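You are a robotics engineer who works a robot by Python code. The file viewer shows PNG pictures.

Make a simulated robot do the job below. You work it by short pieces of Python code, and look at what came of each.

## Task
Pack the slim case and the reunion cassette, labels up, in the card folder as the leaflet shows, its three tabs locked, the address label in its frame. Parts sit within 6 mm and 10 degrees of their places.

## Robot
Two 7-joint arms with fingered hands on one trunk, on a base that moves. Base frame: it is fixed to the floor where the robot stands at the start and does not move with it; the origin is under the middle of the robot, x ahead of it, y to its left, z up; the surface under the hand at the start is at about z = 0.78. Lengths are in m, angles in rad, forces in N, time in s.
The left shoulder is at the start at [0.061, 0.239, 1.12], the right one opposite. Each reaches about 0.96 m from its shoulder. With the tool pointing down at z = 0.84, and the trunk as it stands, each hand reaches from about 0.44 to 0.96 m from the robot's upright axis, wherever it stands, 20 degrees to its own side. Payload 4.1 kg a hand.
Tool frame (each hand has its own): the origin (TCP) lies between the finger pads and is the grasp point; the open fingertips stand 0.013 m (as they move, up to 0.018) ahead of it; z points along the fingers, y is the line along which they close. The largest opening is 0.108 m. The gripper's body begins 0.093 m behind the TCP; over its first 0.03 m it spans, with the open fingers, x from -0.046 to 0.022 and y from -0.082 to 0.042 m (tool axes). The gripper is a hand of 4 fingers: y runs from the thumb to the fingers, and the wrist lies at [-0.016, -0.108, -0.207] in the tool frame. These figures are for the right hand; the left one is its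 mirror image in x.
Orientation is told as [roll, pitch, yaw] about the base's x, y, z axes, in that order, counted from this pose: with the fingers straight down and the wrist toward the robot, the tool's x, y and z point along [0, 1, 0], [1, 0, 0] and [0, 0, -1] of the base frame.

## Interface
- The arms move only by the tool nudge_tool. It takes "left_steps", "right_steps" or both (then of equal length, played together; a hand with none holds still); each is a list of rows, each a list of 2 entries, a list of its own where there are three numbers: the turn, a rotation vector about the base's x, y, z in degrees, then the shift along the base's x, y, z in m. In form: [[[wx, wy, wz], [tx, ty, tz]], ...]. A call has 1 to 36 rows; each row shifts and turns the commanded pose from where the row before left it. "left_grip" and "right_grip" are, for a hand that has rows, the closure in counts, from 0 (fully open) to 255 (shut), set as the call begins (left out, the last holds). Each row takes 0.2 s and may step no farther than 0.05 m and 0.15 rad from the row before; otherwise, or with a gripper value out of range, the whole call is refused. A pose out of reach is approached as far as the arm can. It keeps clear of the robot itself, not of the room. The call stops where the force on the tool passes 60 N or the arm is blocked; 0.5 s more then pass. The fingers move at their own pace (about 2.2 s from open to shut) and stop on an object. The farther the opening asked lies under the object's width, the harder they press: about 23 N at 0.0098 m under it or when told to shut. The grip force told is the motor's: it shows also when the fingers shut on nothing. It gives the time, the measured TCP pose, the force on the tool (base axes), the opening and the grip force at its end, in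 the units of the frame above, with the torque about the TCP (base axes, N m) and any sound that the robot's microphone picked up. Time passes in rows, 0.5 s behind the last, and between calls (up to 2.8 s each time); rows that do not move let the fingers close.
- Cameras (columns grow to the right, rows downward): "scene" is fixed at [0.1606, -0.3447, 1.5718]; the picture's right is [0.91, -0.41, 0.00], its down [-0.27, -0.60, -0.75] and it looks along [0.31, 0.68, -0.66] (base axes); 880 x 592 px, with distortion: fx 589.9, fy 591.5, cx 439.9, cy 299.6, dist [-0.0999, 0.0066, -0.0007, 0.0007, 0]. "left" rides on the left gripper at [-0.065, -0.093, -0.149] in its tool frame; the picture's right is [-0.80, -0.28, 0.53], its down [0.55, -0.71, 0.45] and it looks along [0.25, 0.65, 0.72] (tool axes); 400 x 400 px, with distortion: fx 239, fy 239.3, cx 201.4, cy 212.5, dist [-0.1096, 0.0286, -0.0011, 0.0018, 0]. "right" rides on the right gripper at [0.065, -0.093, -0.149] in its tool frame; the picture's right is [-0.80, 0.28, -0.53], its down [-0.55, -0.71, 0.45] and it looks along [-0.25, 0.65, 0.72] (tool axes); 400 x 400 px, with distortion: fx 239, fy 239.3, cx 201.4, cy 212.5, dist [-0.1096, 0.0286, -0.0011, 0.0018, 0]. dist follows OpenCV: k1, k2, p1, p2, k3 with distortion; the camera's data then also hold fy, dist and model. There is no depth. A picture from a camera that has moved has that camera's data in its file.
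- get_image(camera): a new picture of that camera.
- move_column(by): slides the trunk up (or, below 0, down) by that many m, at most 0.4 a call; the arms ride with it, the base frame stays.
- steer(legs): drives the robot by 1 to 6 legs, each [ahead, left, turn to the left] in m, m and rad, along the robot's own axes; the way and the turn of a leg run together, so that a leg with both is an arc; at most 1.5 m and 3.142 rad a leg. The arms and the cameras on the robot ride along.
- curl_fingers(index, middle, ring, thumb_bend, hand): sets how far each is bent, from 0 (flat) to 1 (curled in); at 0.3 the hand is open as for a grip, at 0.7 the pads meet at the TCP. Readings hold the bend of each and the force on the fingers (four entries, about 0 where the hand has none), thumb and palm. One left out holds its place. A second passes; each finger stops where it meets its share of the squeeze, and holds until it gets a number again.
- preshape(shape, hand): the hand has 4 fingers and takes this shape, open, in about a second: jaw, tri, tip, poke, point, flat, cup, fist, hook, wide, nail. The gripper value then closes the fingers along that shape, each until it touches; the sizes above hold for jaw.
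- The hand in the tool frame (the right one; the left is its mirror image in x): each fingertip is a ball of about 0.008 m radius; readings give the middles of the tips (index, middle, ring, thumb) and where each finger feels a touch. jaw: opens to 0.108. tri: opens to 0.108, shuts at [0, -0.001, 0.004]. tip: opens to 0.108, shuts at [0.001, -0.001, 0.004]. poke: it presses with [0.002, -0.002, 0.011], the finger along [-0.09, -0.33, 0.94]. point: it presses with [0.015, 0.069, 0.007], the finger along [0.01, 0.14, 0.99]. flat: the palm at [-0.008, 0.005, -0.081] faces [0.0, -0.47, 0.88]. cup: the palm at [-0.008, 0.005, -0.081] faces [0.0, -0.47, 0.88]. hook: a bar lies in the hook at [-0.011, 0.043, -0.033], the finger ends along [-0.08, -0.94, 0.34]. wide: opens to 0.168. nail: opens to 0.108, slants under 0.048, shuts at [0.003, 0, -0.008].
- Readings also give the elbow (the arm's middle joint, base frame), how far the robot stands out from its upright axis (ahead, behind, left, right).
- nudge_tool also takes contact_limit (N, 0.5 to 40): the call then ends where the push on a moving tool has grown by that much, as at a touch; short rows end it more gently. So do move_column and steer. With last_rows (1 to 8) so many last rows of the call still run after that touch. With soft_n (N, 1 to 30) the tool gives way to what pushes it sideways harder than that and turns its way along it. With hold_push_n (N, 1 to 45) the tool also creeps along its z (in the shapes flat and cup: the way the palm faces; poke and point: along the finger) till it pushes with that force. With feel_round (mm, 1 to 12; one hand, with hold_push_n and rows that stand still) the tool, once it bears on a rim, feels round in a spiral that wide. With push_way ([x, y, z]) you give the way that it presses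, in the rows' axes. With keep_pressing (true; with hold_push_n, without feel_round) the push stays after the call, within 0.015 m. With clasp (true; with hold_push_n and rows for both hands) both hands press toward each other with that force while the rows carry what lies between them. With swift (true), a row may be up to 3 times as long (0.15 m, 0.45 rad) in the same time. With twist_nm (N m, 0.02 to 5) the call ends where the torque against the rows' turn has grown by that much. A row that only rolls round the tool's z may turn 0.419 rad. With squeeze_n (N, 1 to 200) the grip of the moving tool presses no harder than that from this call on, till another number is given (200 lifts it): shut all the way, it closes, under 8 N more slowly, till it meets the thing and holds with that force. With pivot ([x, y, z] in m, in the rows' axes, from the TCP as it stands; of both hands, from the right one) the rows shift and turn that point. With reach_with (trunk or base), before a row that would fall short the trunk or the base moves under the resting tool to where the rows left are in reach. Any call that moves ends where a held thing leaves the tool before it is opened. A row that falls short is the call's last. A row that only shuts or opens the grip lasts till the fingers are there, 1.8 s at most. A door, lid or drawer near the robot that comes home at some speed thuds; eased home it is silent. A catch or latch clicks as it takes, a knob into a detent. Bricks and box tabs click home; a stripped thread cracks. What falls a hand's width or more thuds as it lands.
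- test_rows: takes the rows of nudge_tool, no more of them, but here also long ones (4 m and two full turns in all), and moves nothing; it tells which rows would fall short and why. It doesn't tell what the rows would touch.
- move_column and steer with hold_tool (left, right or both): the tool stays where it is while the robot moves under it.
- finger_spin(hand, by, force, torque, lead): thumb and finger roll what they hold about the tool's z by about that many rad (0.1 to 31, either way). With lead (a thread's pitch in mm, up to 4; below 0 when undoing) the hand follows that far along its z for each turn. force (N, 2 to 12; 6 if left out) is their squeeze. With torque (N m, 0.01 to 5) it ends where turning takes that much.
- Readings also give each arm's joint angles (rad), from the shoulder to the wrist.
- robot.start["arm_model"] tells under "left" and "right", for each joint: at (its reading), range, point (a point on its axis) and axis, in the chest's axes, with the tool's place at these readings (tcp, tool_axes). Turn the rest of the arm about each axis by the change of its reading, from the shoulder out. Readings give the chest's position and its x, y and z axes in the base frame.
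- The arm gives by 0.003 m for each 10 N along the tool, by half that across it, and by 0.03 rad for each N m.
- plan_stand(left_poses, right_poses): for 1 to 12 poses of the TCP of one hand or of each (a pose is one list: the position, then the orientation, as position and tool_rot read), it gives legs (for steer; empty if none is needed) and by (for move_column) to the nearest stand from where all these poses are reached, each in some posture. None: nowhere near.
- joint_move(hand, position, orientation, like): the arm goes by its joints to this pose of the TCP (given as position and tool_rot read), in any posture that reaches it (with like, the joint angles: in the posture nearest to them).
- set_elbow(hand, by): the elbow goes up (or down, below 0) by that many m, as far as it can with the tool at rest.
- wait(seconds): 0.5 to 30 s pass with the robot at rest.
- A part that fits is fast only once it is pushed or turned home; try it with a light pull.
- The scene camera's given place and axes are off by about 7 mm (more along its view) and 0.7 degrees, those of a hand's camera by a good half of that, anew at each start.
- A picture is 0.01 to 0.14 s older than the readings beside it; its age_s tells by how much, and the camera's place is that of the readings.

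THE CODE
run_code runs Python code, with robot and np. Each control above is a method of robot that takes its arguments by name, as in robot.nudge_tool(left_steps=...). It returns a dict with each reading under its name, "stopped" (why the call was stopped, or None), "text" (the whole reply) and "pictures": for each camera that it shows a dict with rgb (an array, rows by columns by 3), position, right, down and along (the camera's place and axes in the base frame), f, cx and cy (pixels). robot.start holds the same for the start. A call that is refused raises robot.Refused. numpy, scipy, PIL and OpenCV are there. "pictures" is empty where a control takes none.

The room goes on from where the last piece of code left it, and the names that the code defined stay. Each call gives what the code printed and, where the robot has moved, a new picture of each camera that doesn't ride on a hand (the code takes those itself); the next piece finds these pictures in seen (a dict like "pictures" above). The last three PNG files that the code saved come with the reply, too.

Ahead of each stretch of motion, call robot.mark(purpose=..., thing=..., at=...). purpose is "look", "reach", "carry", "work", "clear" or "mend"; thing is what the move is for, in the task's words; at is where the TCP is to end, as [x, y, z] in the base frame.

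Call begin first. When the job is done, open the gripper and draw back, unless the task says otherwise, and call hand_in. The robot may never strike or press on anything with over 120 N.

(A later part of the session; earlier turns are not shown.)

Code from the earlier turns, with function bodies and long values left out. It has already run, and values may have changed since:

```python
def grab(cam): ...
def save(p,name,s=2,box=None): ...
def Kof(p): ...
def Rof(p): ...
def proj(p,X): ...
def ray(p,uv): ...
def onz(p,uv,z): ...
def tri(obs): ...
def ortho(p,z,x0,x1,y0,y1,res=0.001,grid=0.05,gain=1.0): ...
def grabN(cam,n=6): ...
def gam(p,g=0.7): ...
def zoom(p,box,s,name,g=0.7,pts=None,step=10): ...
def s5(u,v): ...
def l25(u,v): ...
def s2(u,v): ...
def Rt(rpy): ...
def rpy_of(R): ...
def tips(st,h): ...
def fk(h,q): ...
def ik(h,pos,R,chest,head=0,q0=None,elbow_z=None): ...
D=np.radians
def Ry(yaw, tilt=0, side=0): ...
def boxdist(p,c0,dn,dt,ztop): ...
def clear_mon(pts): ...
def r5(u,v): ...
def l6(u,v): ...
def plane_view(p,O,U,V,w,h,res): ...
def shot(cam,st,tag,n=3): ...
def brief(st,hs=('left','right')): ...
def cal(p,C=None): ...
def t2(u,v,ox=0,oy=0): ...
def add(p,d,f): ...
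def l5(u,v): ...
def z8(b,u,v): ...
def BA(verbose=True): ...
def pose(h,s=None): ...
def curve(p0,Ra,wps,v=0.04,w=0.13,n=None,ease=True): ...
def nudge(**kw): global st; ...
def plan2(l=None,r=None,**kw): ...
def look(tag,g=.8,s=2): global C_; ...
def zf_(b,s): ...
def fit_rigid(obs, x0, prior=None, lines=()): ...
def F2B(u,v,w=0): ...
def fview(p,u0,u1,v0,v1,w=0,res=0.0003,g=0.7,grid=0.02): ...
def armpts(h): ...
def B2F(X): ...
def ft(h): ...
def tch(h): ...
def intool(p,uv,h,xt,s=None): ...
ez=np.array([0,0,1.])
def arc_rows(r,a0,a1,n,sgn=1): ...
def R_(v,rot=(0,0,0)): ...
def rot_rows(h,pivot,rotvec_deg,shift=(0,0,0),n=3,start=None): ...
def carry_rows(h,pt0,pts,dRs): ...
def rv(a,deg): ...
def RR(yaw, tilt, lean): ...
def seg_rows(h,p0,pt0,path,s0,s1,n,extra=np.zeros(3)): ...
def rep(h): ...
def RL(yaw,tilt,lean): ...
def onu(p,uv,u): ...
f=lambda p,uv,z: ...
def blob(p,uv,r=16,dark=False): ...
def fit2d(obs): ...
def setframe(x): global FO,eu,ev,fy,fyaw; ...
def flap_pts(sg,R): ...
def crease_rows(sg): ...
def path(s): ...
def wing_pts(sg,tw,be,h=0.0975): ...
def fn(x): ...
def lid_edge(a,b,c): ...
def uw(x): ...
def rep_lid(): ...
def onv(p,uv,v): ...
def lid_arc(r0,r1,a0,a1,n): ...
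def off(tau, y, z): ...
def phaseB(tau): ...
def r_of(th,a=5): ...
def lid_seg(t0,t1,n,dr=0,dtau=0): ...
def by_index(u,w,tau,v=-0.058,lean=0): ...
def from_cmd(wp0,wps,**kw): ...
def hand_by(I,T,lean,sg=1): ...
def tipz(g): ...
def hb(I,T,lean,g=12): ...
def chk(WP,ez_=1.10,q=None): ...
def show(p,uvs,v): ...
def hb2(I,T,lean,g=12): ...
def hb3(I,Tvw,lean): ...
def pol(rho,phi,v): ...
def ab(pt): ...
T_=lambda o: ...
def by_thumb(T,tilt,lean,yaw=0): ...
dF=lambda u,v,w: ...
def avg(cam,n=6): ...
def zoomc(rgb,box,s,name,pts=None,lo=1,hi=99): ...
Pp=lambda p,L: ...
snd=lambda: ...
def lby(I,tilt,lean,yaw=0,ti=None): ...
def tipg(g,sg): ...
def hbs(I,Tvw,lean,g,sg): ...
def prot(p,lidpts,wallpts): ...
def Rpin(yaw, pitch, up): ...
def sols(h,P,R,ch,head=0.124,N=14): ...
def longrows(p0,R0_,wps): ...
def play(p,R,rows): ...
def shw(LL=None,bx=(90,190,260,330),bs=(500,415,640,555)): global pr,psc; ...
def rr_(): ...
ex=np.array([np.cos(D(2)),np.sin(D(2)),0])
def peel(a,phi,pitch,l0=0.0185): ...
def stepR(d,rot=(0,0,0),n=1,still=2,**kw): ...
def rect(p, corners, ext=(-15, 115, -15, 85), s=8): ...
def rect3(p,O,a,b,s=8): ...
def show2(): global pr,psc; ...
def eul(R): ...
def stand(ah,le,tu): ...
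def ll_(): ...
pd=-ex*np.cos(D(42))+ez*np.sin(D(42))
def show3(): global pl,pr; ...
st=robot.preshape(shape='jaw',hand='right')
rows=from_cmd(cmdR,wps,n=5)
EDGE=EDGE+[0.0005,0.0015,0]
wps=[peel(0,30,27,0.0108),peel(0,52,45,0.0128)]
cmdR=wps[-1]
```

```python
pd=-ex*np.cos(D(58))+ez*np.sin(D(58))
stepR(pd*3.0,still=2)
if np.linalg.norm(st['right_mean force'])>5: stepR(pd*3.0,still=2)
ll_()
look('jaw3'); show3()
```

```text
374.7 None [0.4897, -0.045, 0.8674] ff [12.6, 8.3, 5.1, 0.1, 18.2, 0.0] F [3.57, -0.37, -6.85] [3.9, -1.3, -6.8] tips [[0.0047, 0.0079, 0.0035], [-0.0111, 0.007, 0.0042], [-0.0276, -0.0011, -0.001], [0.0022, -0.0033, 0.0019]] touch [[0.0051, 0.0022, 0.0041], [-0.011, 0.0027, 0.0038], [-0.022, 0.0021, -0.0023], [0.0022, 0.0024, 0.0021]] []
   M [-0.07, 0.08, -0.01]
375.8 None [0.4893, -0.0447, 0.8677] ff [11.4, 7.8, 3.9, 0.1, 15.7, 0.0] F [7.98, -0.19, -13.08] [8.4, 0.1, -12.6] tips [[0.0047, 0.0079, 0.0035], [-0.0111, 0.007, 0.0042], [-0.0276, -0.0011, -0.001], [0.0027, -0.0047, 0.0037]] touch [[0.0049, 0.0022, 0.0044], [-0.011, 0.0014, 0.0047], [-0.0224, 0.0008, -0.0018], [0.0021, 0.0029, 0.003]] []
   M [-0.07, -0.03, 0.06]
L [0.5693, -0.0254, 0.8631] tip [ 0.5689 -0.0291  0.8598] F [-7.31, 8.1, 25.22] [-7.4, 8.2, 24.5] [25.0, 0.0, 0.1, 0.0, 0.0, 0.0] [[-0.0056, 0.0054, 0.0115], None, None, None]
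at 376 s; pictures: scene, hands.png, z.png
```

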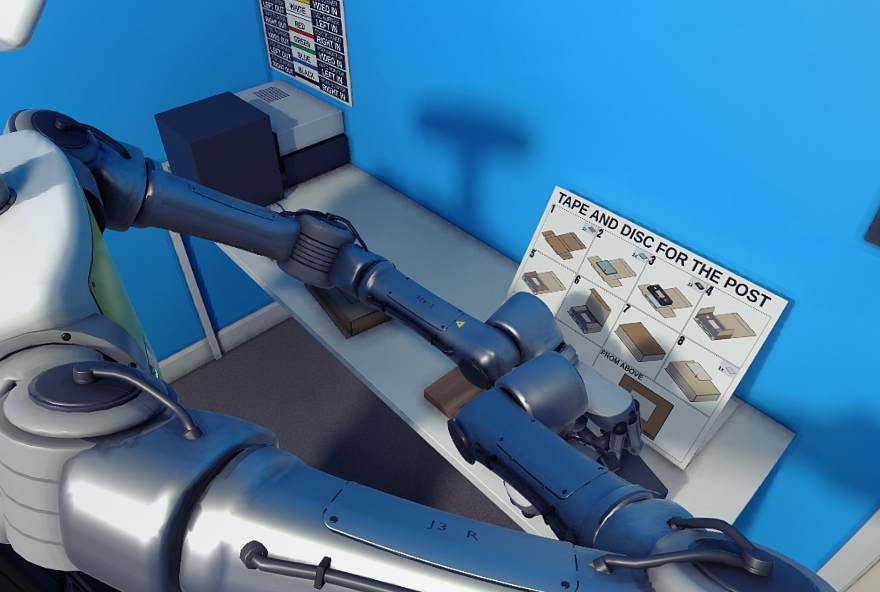

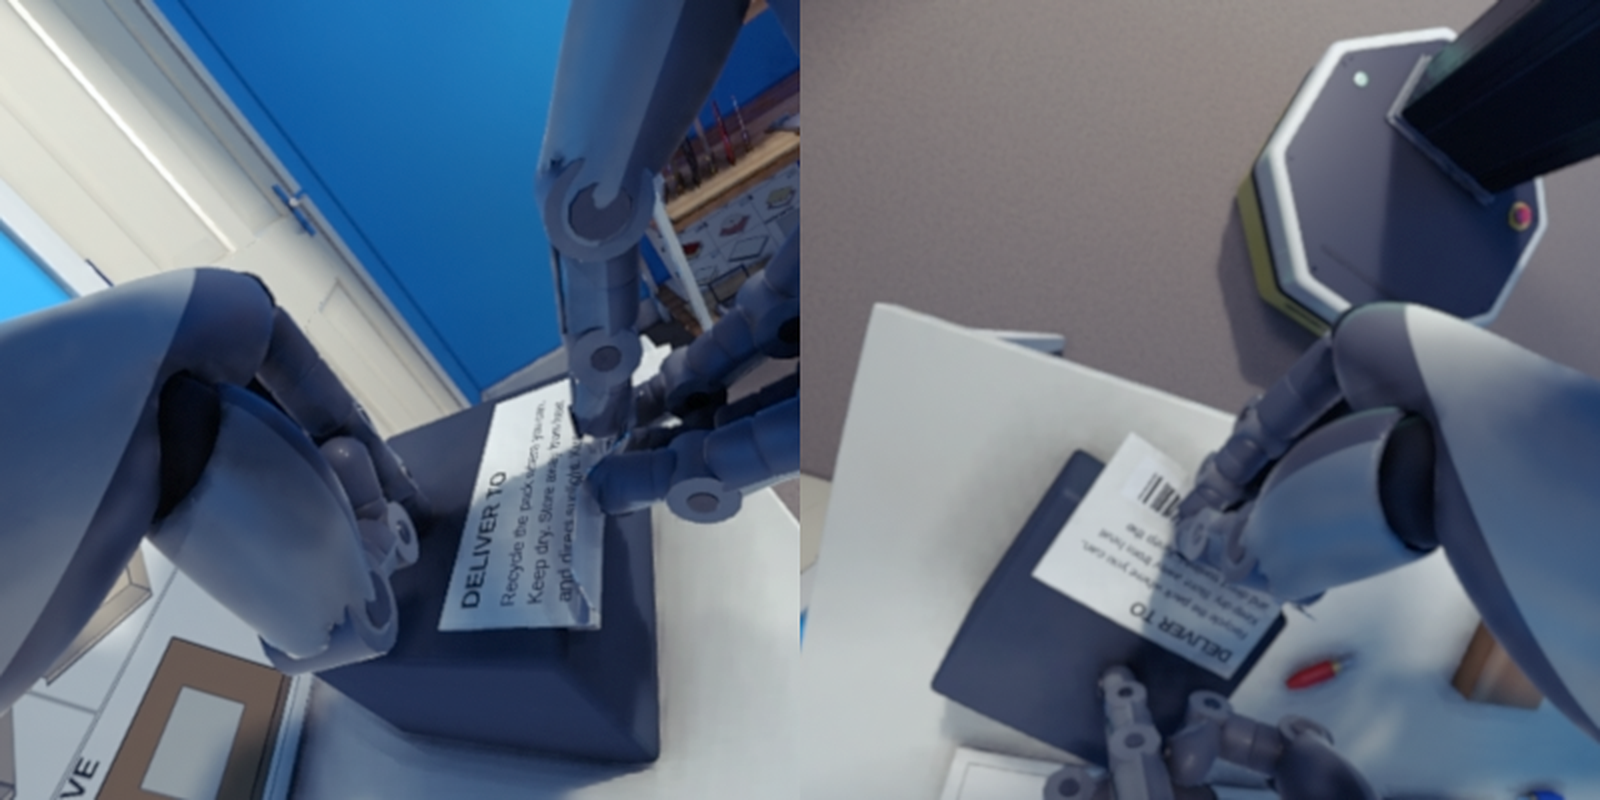

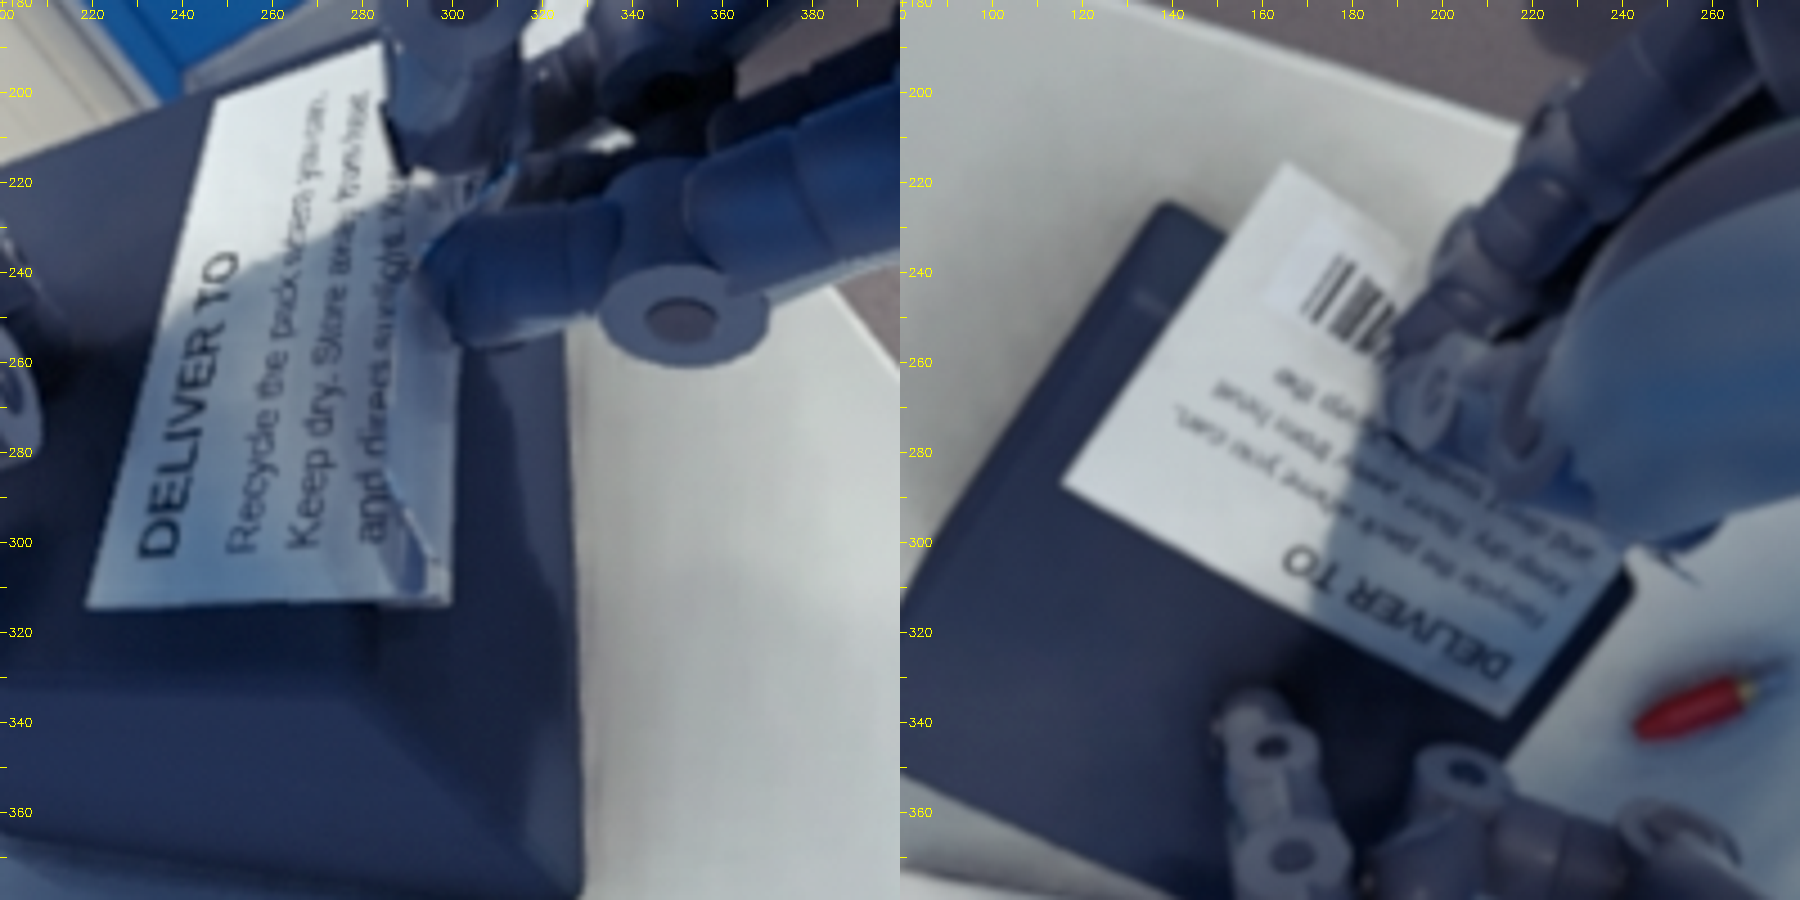

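```python
nudge(left_steps=[R_([0,0.0015,-0.0025])]*2+[R_([0,0,0])]*4,right_steps=[R_([0,0,0])]*6,right_grip=255,squeeze_n=45); rr_(); ll_(); print(st['right_finger_force'])
for i in range(2):
    stepR(pd*2.0,still=2)
    if np.linalg.norm(st['right_mean force'])<8: break
ll_()
look('jaw4'); show3()
```

```text
377.5 None [0.4889, -0.0447, 0.8677] ff [9.8, 8.3, 6.6, 0.0, 14.8, 0.1] F [8.64, 0.4, -12.98] [8.3, 0.3, -13.1] tips [[0.0047, 0.0079, 0.0035], [-0.0119, 0.0074, 0.004], [-0.028, -0.0006, -0.0003], [0.0027, -0.0047, 0.0037]] touch [[0.0048, 0.0015, 0.0038], [-0.0119, 0.0019, 0.0037], [-0.0236, 0.0007, -0.0023], [0.0022, 0.0011, 0.002]] []
L [0.5671, -0.0238, 0.8627] tip [ 0.5687 -0.0298  0.8608] F [-9.16, 7.23, 32.42] [-9.1, 7.1, 32.6] [32.5, 0.1, 0.0, 0.1, 0.0, 0.1] [[-0.0035, 0.0085, 0.0103], None, None, None]
23.1
378.6 None [0.4891, -0.0434, 0.8702] ff [18.1, 7.0, 0.9, 0.0, 17.1, 0.0] F [10.3, 0.78, -14.48] [10.6, 1.2, -13.8] tips [[0.0077, 0.0075, 0.0043], [-0.0088, 0.0082, 0.0053], [-0.0276, -0.002, -0.0012], [0.0025, -0.0029, 0.001]] touch [[0.0075, 0.0072, 0.0053], [-0.0087, 0.0033, 0.0048], [-0.0221, 0.0014, -0.0023], [0.002, 0.0018, 0.0017]] []
   M [0.12, 0.0, 0.05]
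379.7 None [0.4888, -0.0433, 0.8707] ff [15.4, 7.6, 0.6, 0.0, 17.6, 0.0] F [12.05, 2.9, -14.84] [11.5, 4.3, -14.5] tips [[0.0077, 0.0075, 0.0043], [-0.0071, 0.0079, 0.0048], [-0.0274, 0.0003, -0.0011], [0.0025, -0.0029, 0.001]] touch [[0.0078, 0.0056, 0.0055], [-0.0081, 0.003, 0.0057], [-0.0226, 0.002, -0.0022], [0.0017, 0.0026, 0.0022]] []
   M [0.06, 0.04, 0.03]
L [0.5681, -0.0242, 0.8625] tip [ 0.5697 -0.0302  0.8606] F [-8.66, 5.05, 32.81] [-7.7, 4.9, 32.1] [32.7, 0.0, 0.0, 0.0, 0.0, 0.0] [[-0.0043, 0.0071, 0.0109], None, None, None]
at 380 s; pictures: scene, hands.png, z.png
```

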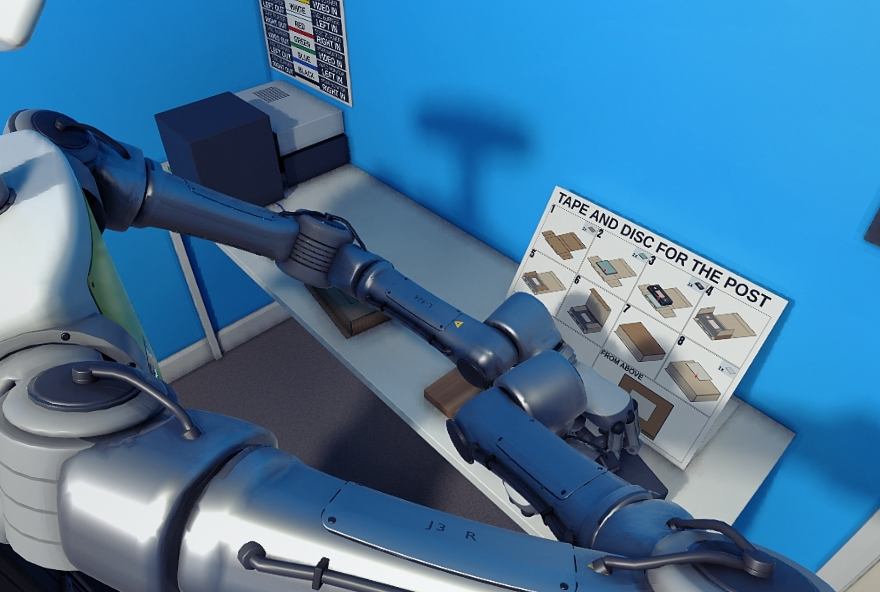

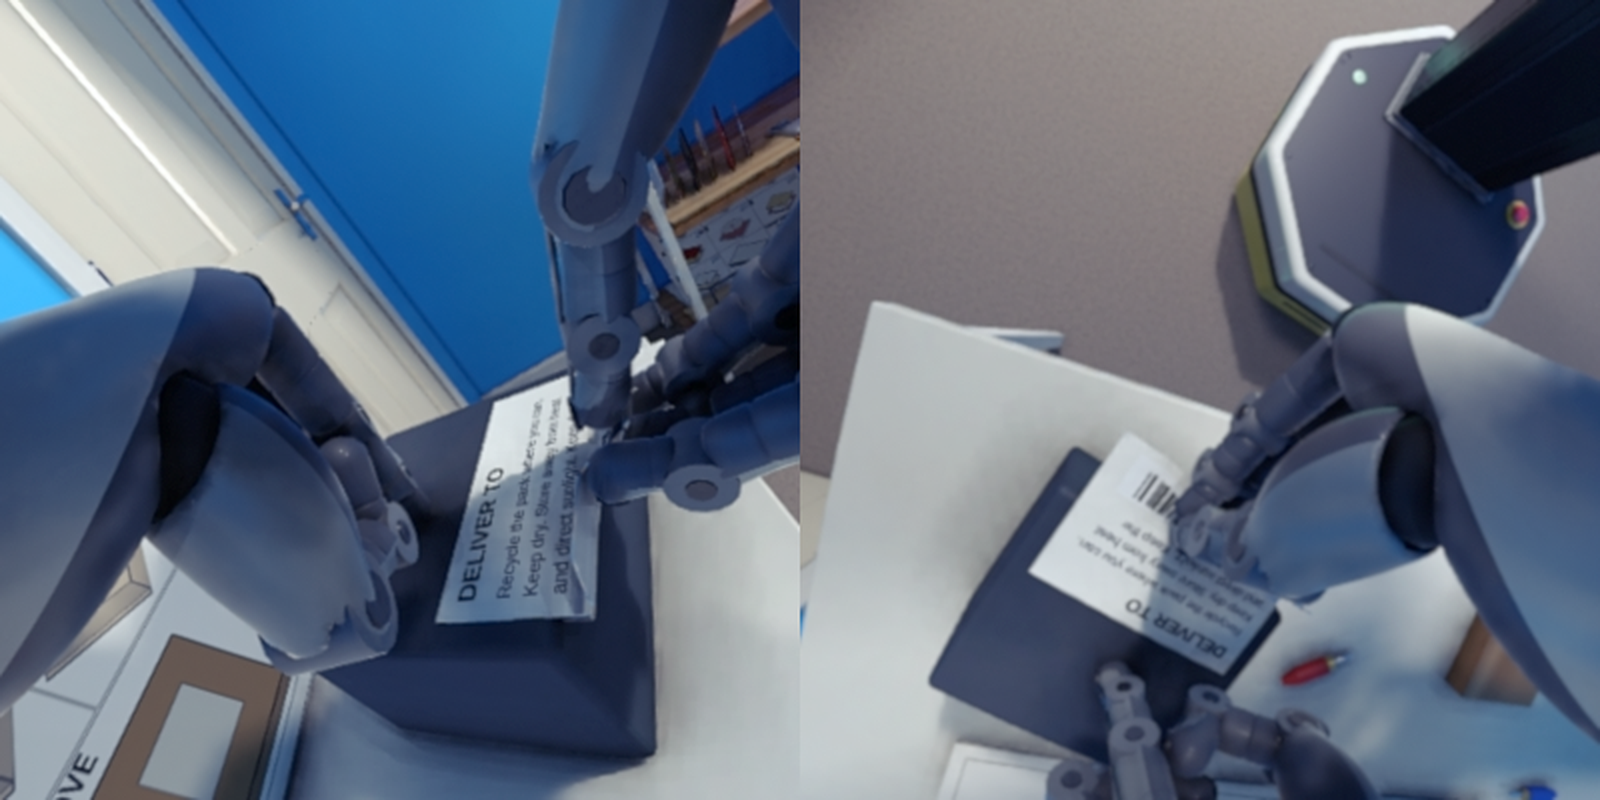

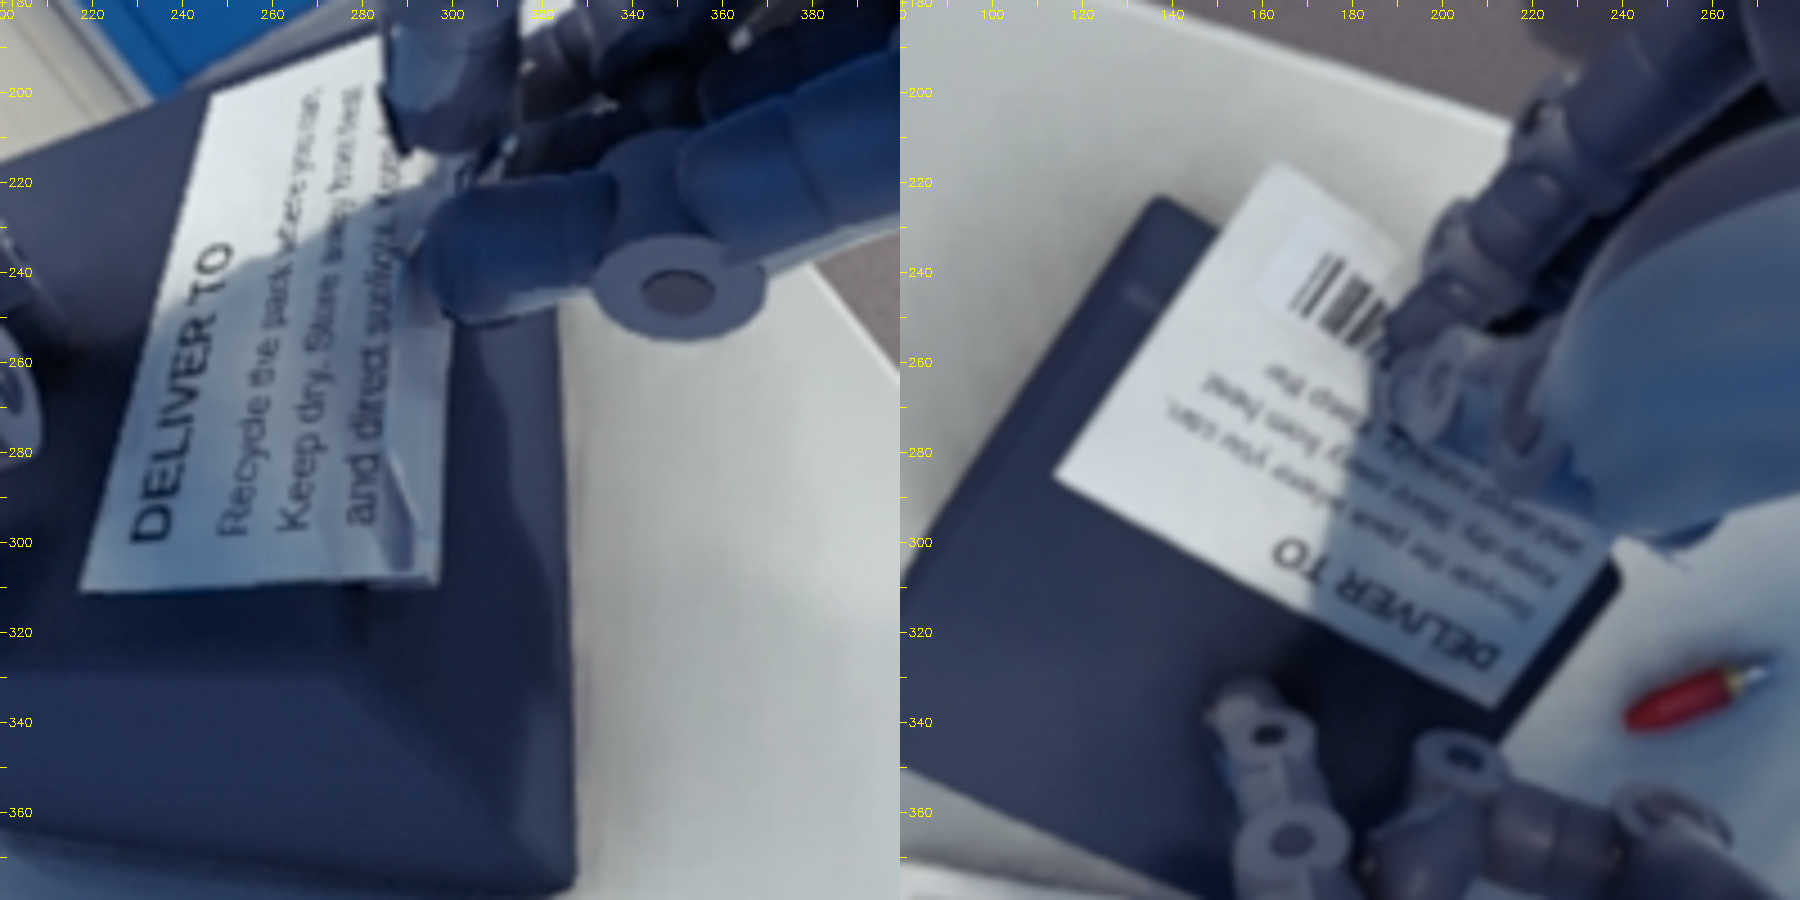

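```python
st=robot.wait(seconds=4); rr_(); ll_()
look('jaw5'); 
pl=cal(C_['left']); il=avg('left',8).astype(np.uint8); zoom(il,(210,180,350,330),8,'z.png',g=0.7)
```

```text
383.7 None [0.4885, -0.043, 0.8727] ff [10.4, 7.9, 3.8, 0.1, 16.5, 0.0] F [11.25, 3.19, -13.89] [10.5, 3.4, -13.7] tips [[0.0065, 0.0086, 0.0041], [-0.0084, 0.0095, 0.0055], [-0.0271, -0.0007, -0.0008], [0.0025, -0.0029, 0.001]] touch [[0.0059, 0.0037, 0.004], [-0.0078, 0.0037, 0.0051], [-0.022, 0.0028, -0.004], [0.0019, 0.0028, 0.0026]] []
L [0.5685, -0.0245, 0.8626] tip [ 0.5682 -0.0292  0.8601] F [-8.24, 4.83, 32.54] [-7.5, 3.6, 32.0] [32.4, 0.1, 0.0, 0.0, 0.1, 0.1] [[-0.0045, 0.0074, 0.0106], None, None, None]
at 384 s; pictures: scene, hands.png, z.png
```

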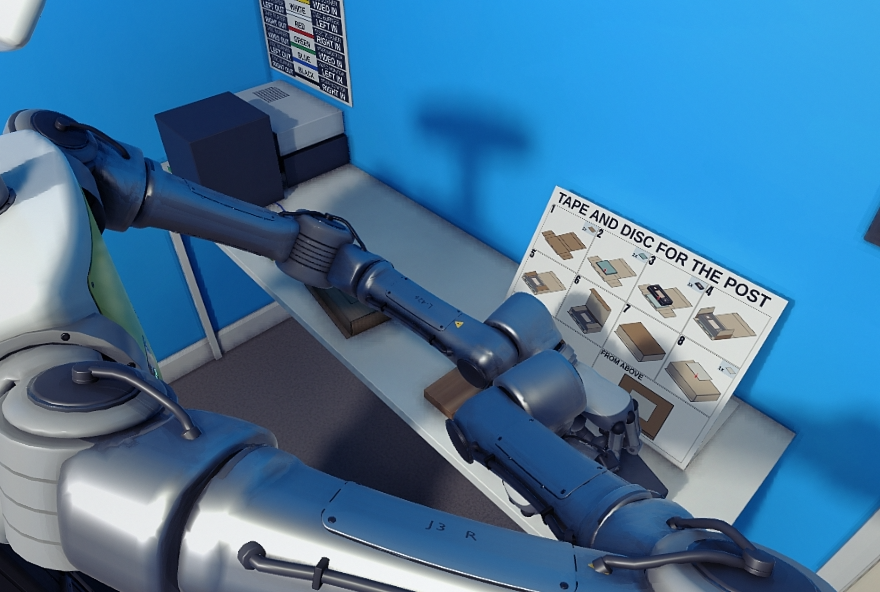

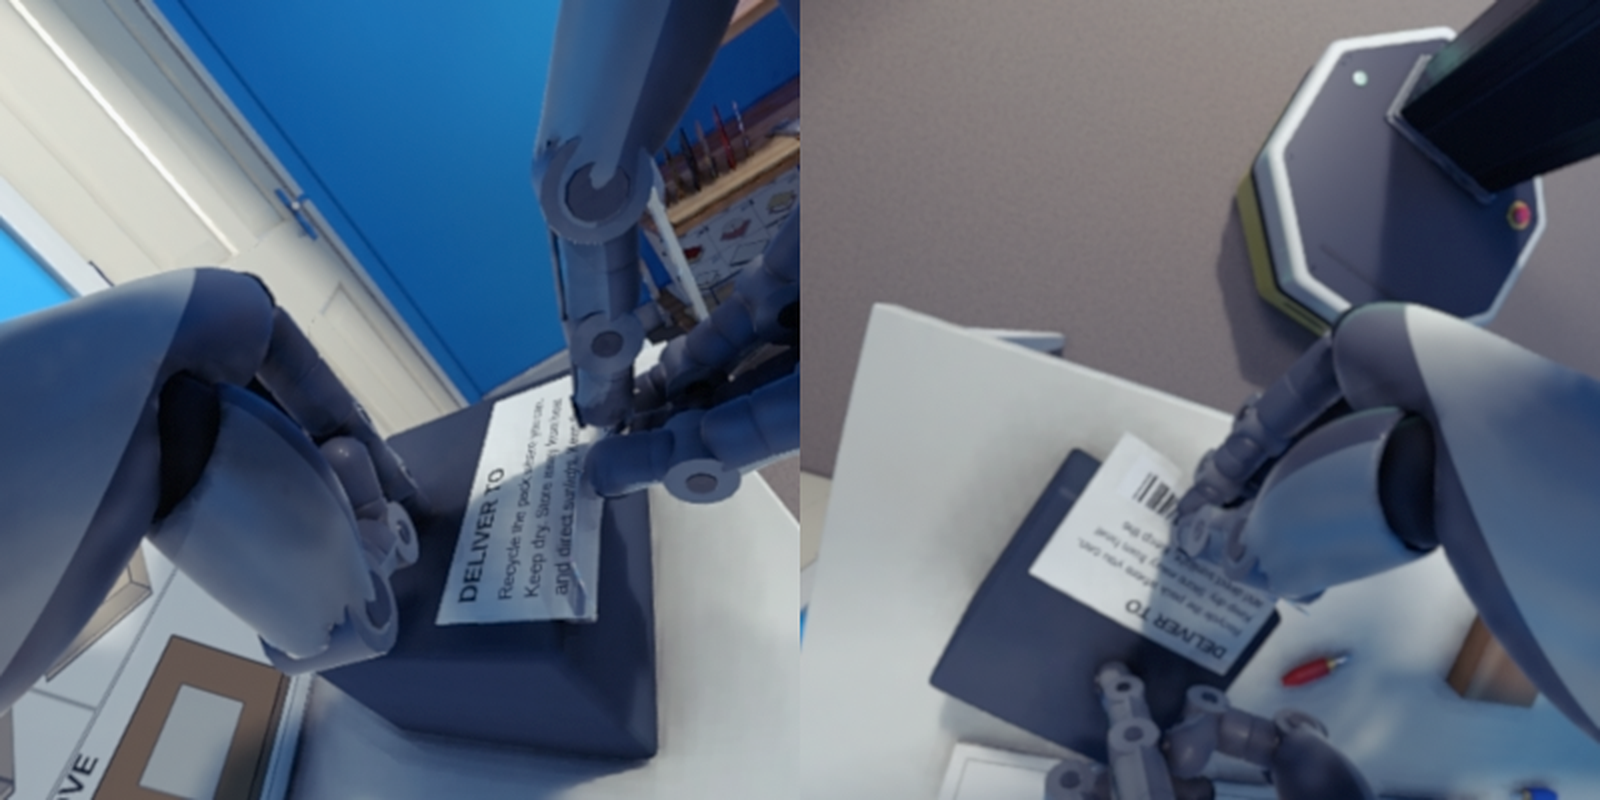

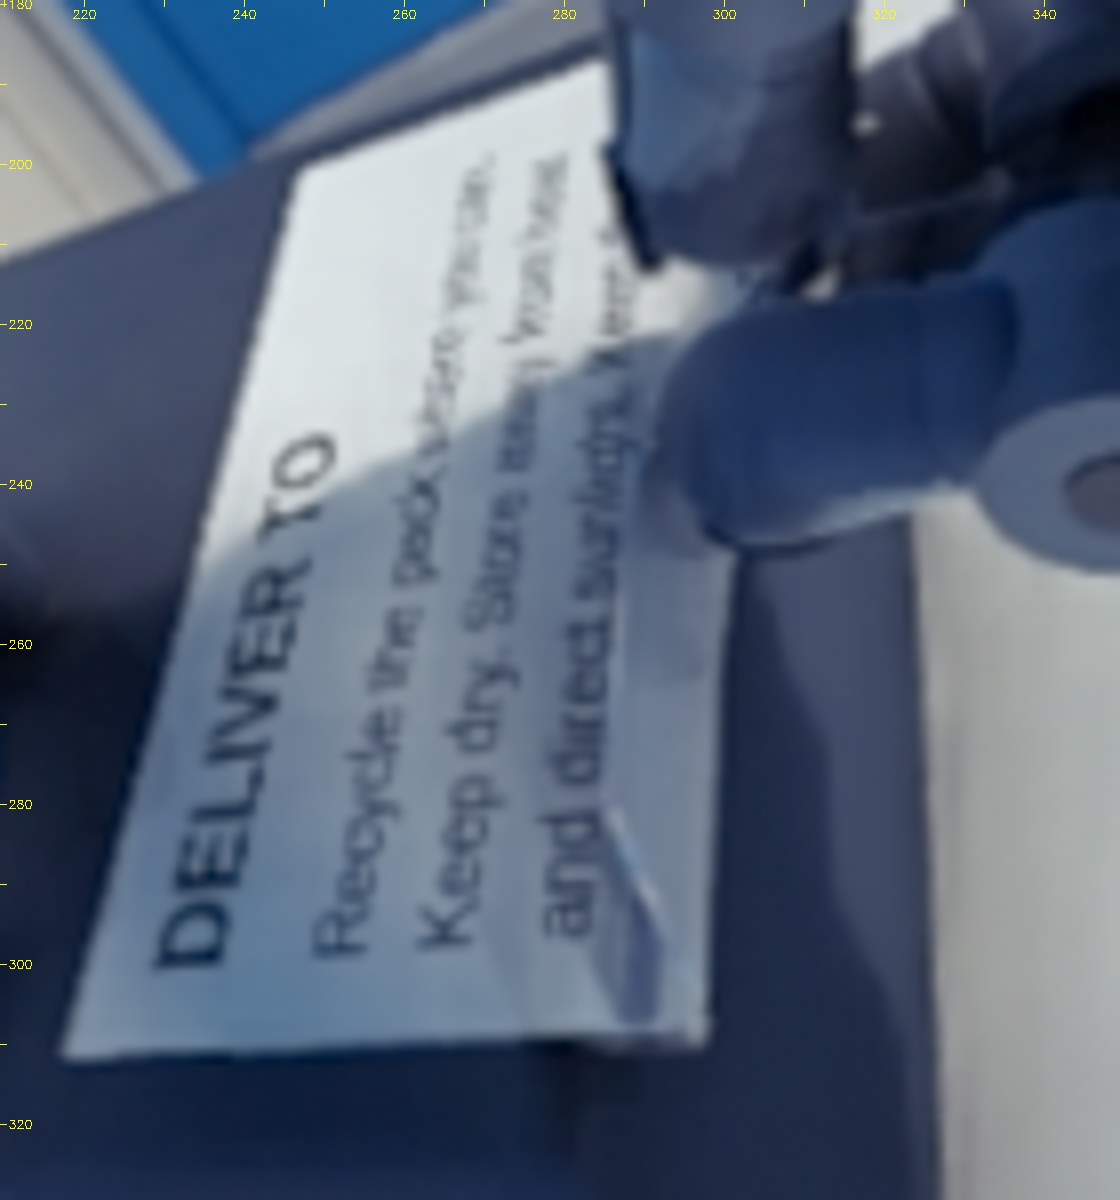

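```python
pd2=np.array([-11.25,-3.2,13.9]); pd2/=np.linalg.norm(pd2)
stepR(-pd2*8.5,n=2,still=1)
stepR(-pd*6,n=2,still=2); ll_()
look('push1'); show3()
```

```text
384.8 None [0.4884, -0.0429, 0.8708] ff [11.8, 8.6, 2.5, 0.0, 19.8, 0.0] F None [0.2, -2.3, -0.1] tips [[0.0065, 0.0086, 0.0041], [-0.0082, 0.0081, 0.0056], [-0.0271, -0.0007, -0.0008], [0.0024, -0.0021, 0.0019]] touch [[0.0059, 0.0043, 0.0039], [-0.0081, 0.004, 0.0035], [-0.0216, 0.0032, -0.0052], [0.0014, 0.0036, 0.0028]] []
   M [-0.06, -0.04, 0.03]
386.1 None [0.4879, -0.0451, 0.867] ff [14.1, 9.3, 0.8, 0.0, 24.6, 0.0] F [-9.92, -4.53, 7.09] [-9.6, -7.5, 6.5] tips [[0.0047, 0.0087, 0.0041], [-0.0098, 0.0088, 0.0043], [-0.0281, -0.0017, -0.0017], [0.0025, -0.0002, 0.001]] touch [[0.0038, 0.0052, 0.003], [-0.0086, 0.0045, 0.0036], [-0.0226, 0.0062, -0.0052], [0.0022, 0.0042, 0.0028]] []
   M [-0.08, 0.0, 0.09]
L [0.5678, -0.024, 0.8625] tip [ 0.5688 -0.0288  0.8609] F [-3.49, 5.03, 29.86] [-3.2, 5.4, 29.7] [30.6, 0.1, 0.0, 0.0, 0.0, 0.1] [[-0.004, 0.0078, 0.0109], None, None, None]
at 386 s; pictures: scene, hands.png, z.png
```

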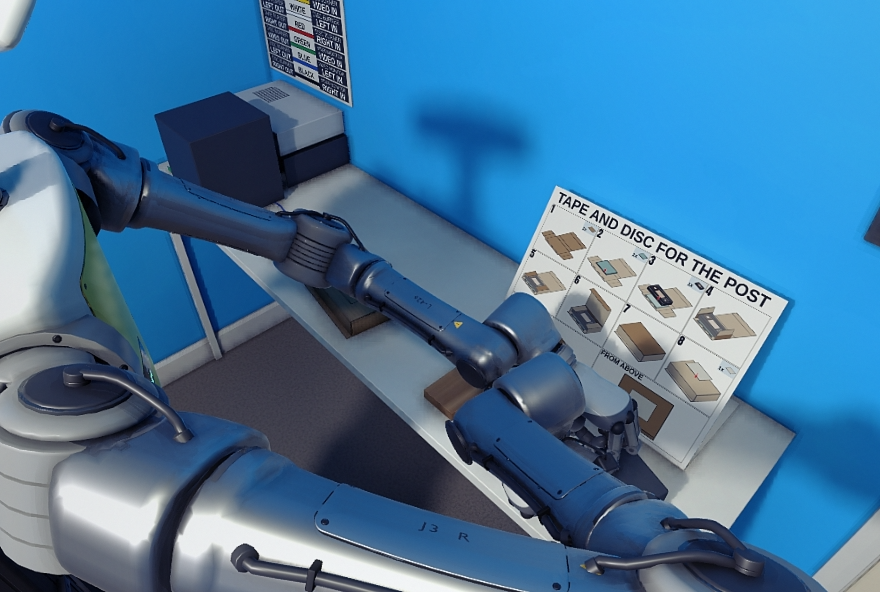

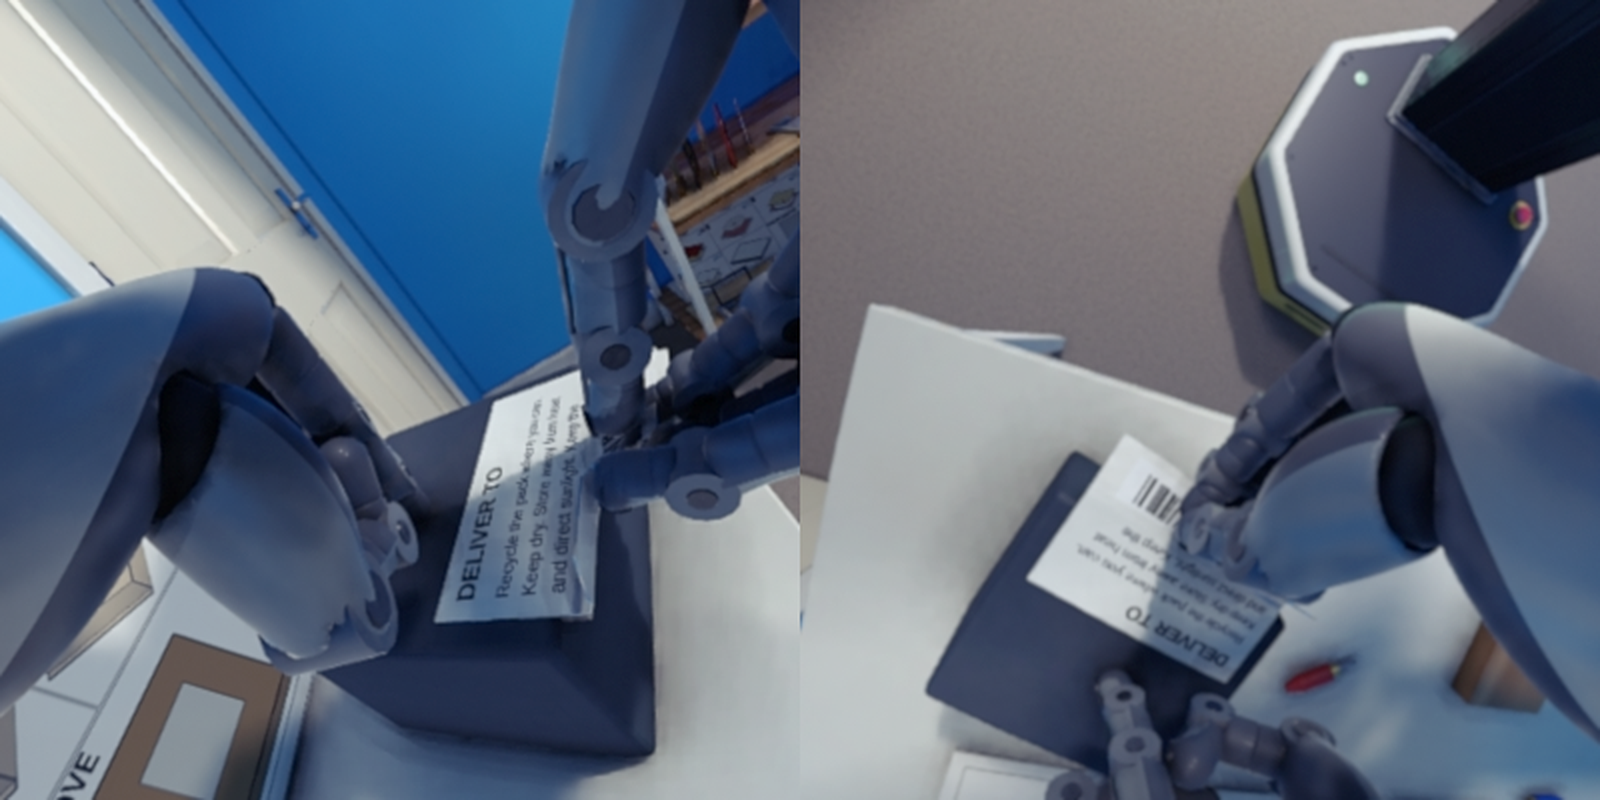

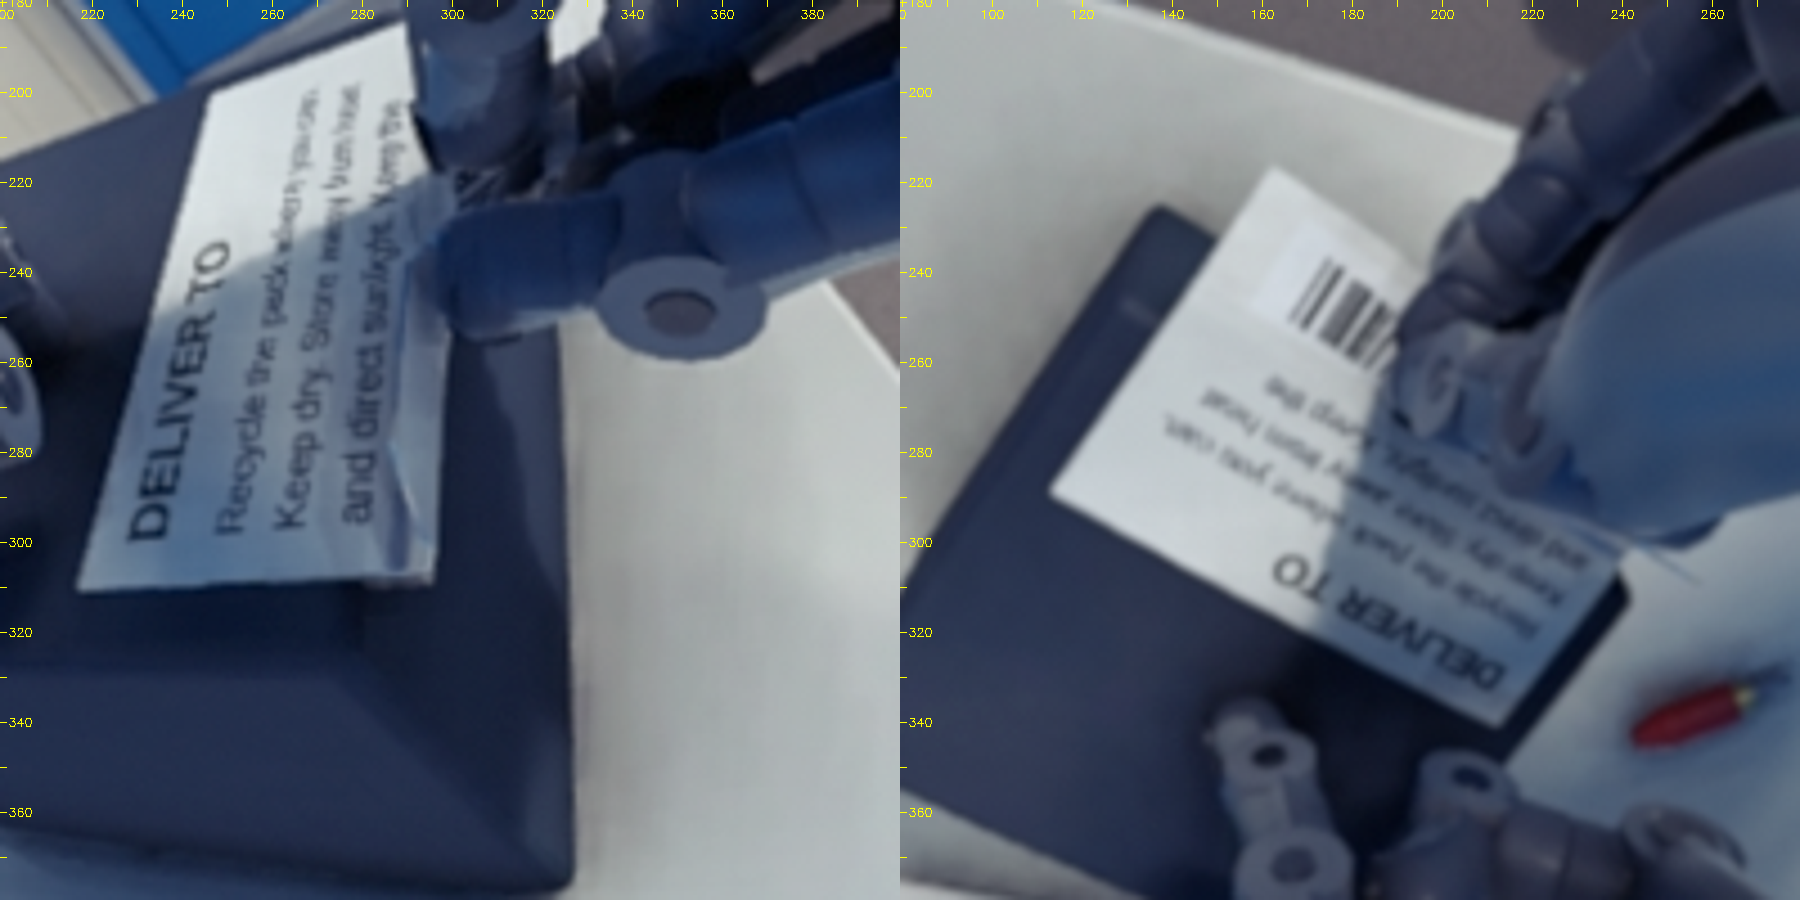

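```python
robot.mark(purpose='mend',thing='address label',at=[0.485,-0.069,0.856])
nudge(right_steps=[R_(pd*0.003),R_(pd*0.003),R_([0,0,0])],right_grip=225); rr_()
cmdR=(pose('right')[0],cmdR[1])
EDGE=np.array([0.4995,-0.0445,0.8545]); PT=np.array([0,0.001,0.0045])
w1=[peel(0,28,27,0.012),peel(0,5,10,0.011)]
EDGE=np.array([0.5002,-0.0685,0.8545]); w1.append(peel(0,5,10,0.0105))
nudge(right_steps=from_cmd(cmdR,w1,v=0.009,w=0.13)); rr_(); cmdR=w1[-1]
nudge(right_steps=[R_([0,0,0])]*4,right_grip=255,squeeze_n=20); rr_(); ll_()
look('corner0'); show3()
```

```text
387.2 None [0.4916, -0.0406, 0.8687] ff [1.0, 0.5, 0.1, 0.1, 0.0, 0.0] F None [4.3, 1.8, -1.4] tips [[0.006, 0.0157, 0.0042], [-0.0105, 0.0157, 0.0048], [-0.028, 0.0074, -0.0014], [0.0014, -0.0115, 0.0016]] touch [[0.0062, 0.0112, 0.0007], [-0.0102, 0.01, 0.0019], None, None] []
389.5 None [0.4824, -0.0706, 0.8585] ff [0.0, 0.0, 0.0, 0.0, 0.0, 0.0] F None [0.8, -0.5, -0.2] tips [[0.0088, 0.0132, 0.0035], [-0.0099, 0.014, 0.0047], [-0.0283, 0.0141, -0.0004], [-0.0001, -0.015, 0.0045]] touch None []
391.0 None [0.4832, -0.0703, 0.8593] ff [9.6, 6.7, 0.1, 0.1, 16.5, 0.0] F [1.04, 0.58, 0.2] [1.6, 1.2, 0.0] tips [[0.0087, 0.0065, 0.0036], [-0.0088, 0.0064, 0.0037], [-0.0285, 0.0009, -0.0001], [0.001, -0.0051, 0.0025]] touch [[0.0089, 0.0008, 0.0028], [-0.0088, 0.0016, 0.004], None, [0.0013, 0.0012, 0.0038]] []
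L [0.5682, -0.0243, 0.8625] tip [ 0.5688 -0.0298  0.8607] F [-4.68, 3.89, 30.79] [-4.6, 4.1, 29.8] [30.6, 0.1, 0.1, 0.0, 0.1, 0.0] [[-0.0042, 0.0065, 0.011], None, None, None]
at 391 s; pictures: scene, hands.png, z.png
```

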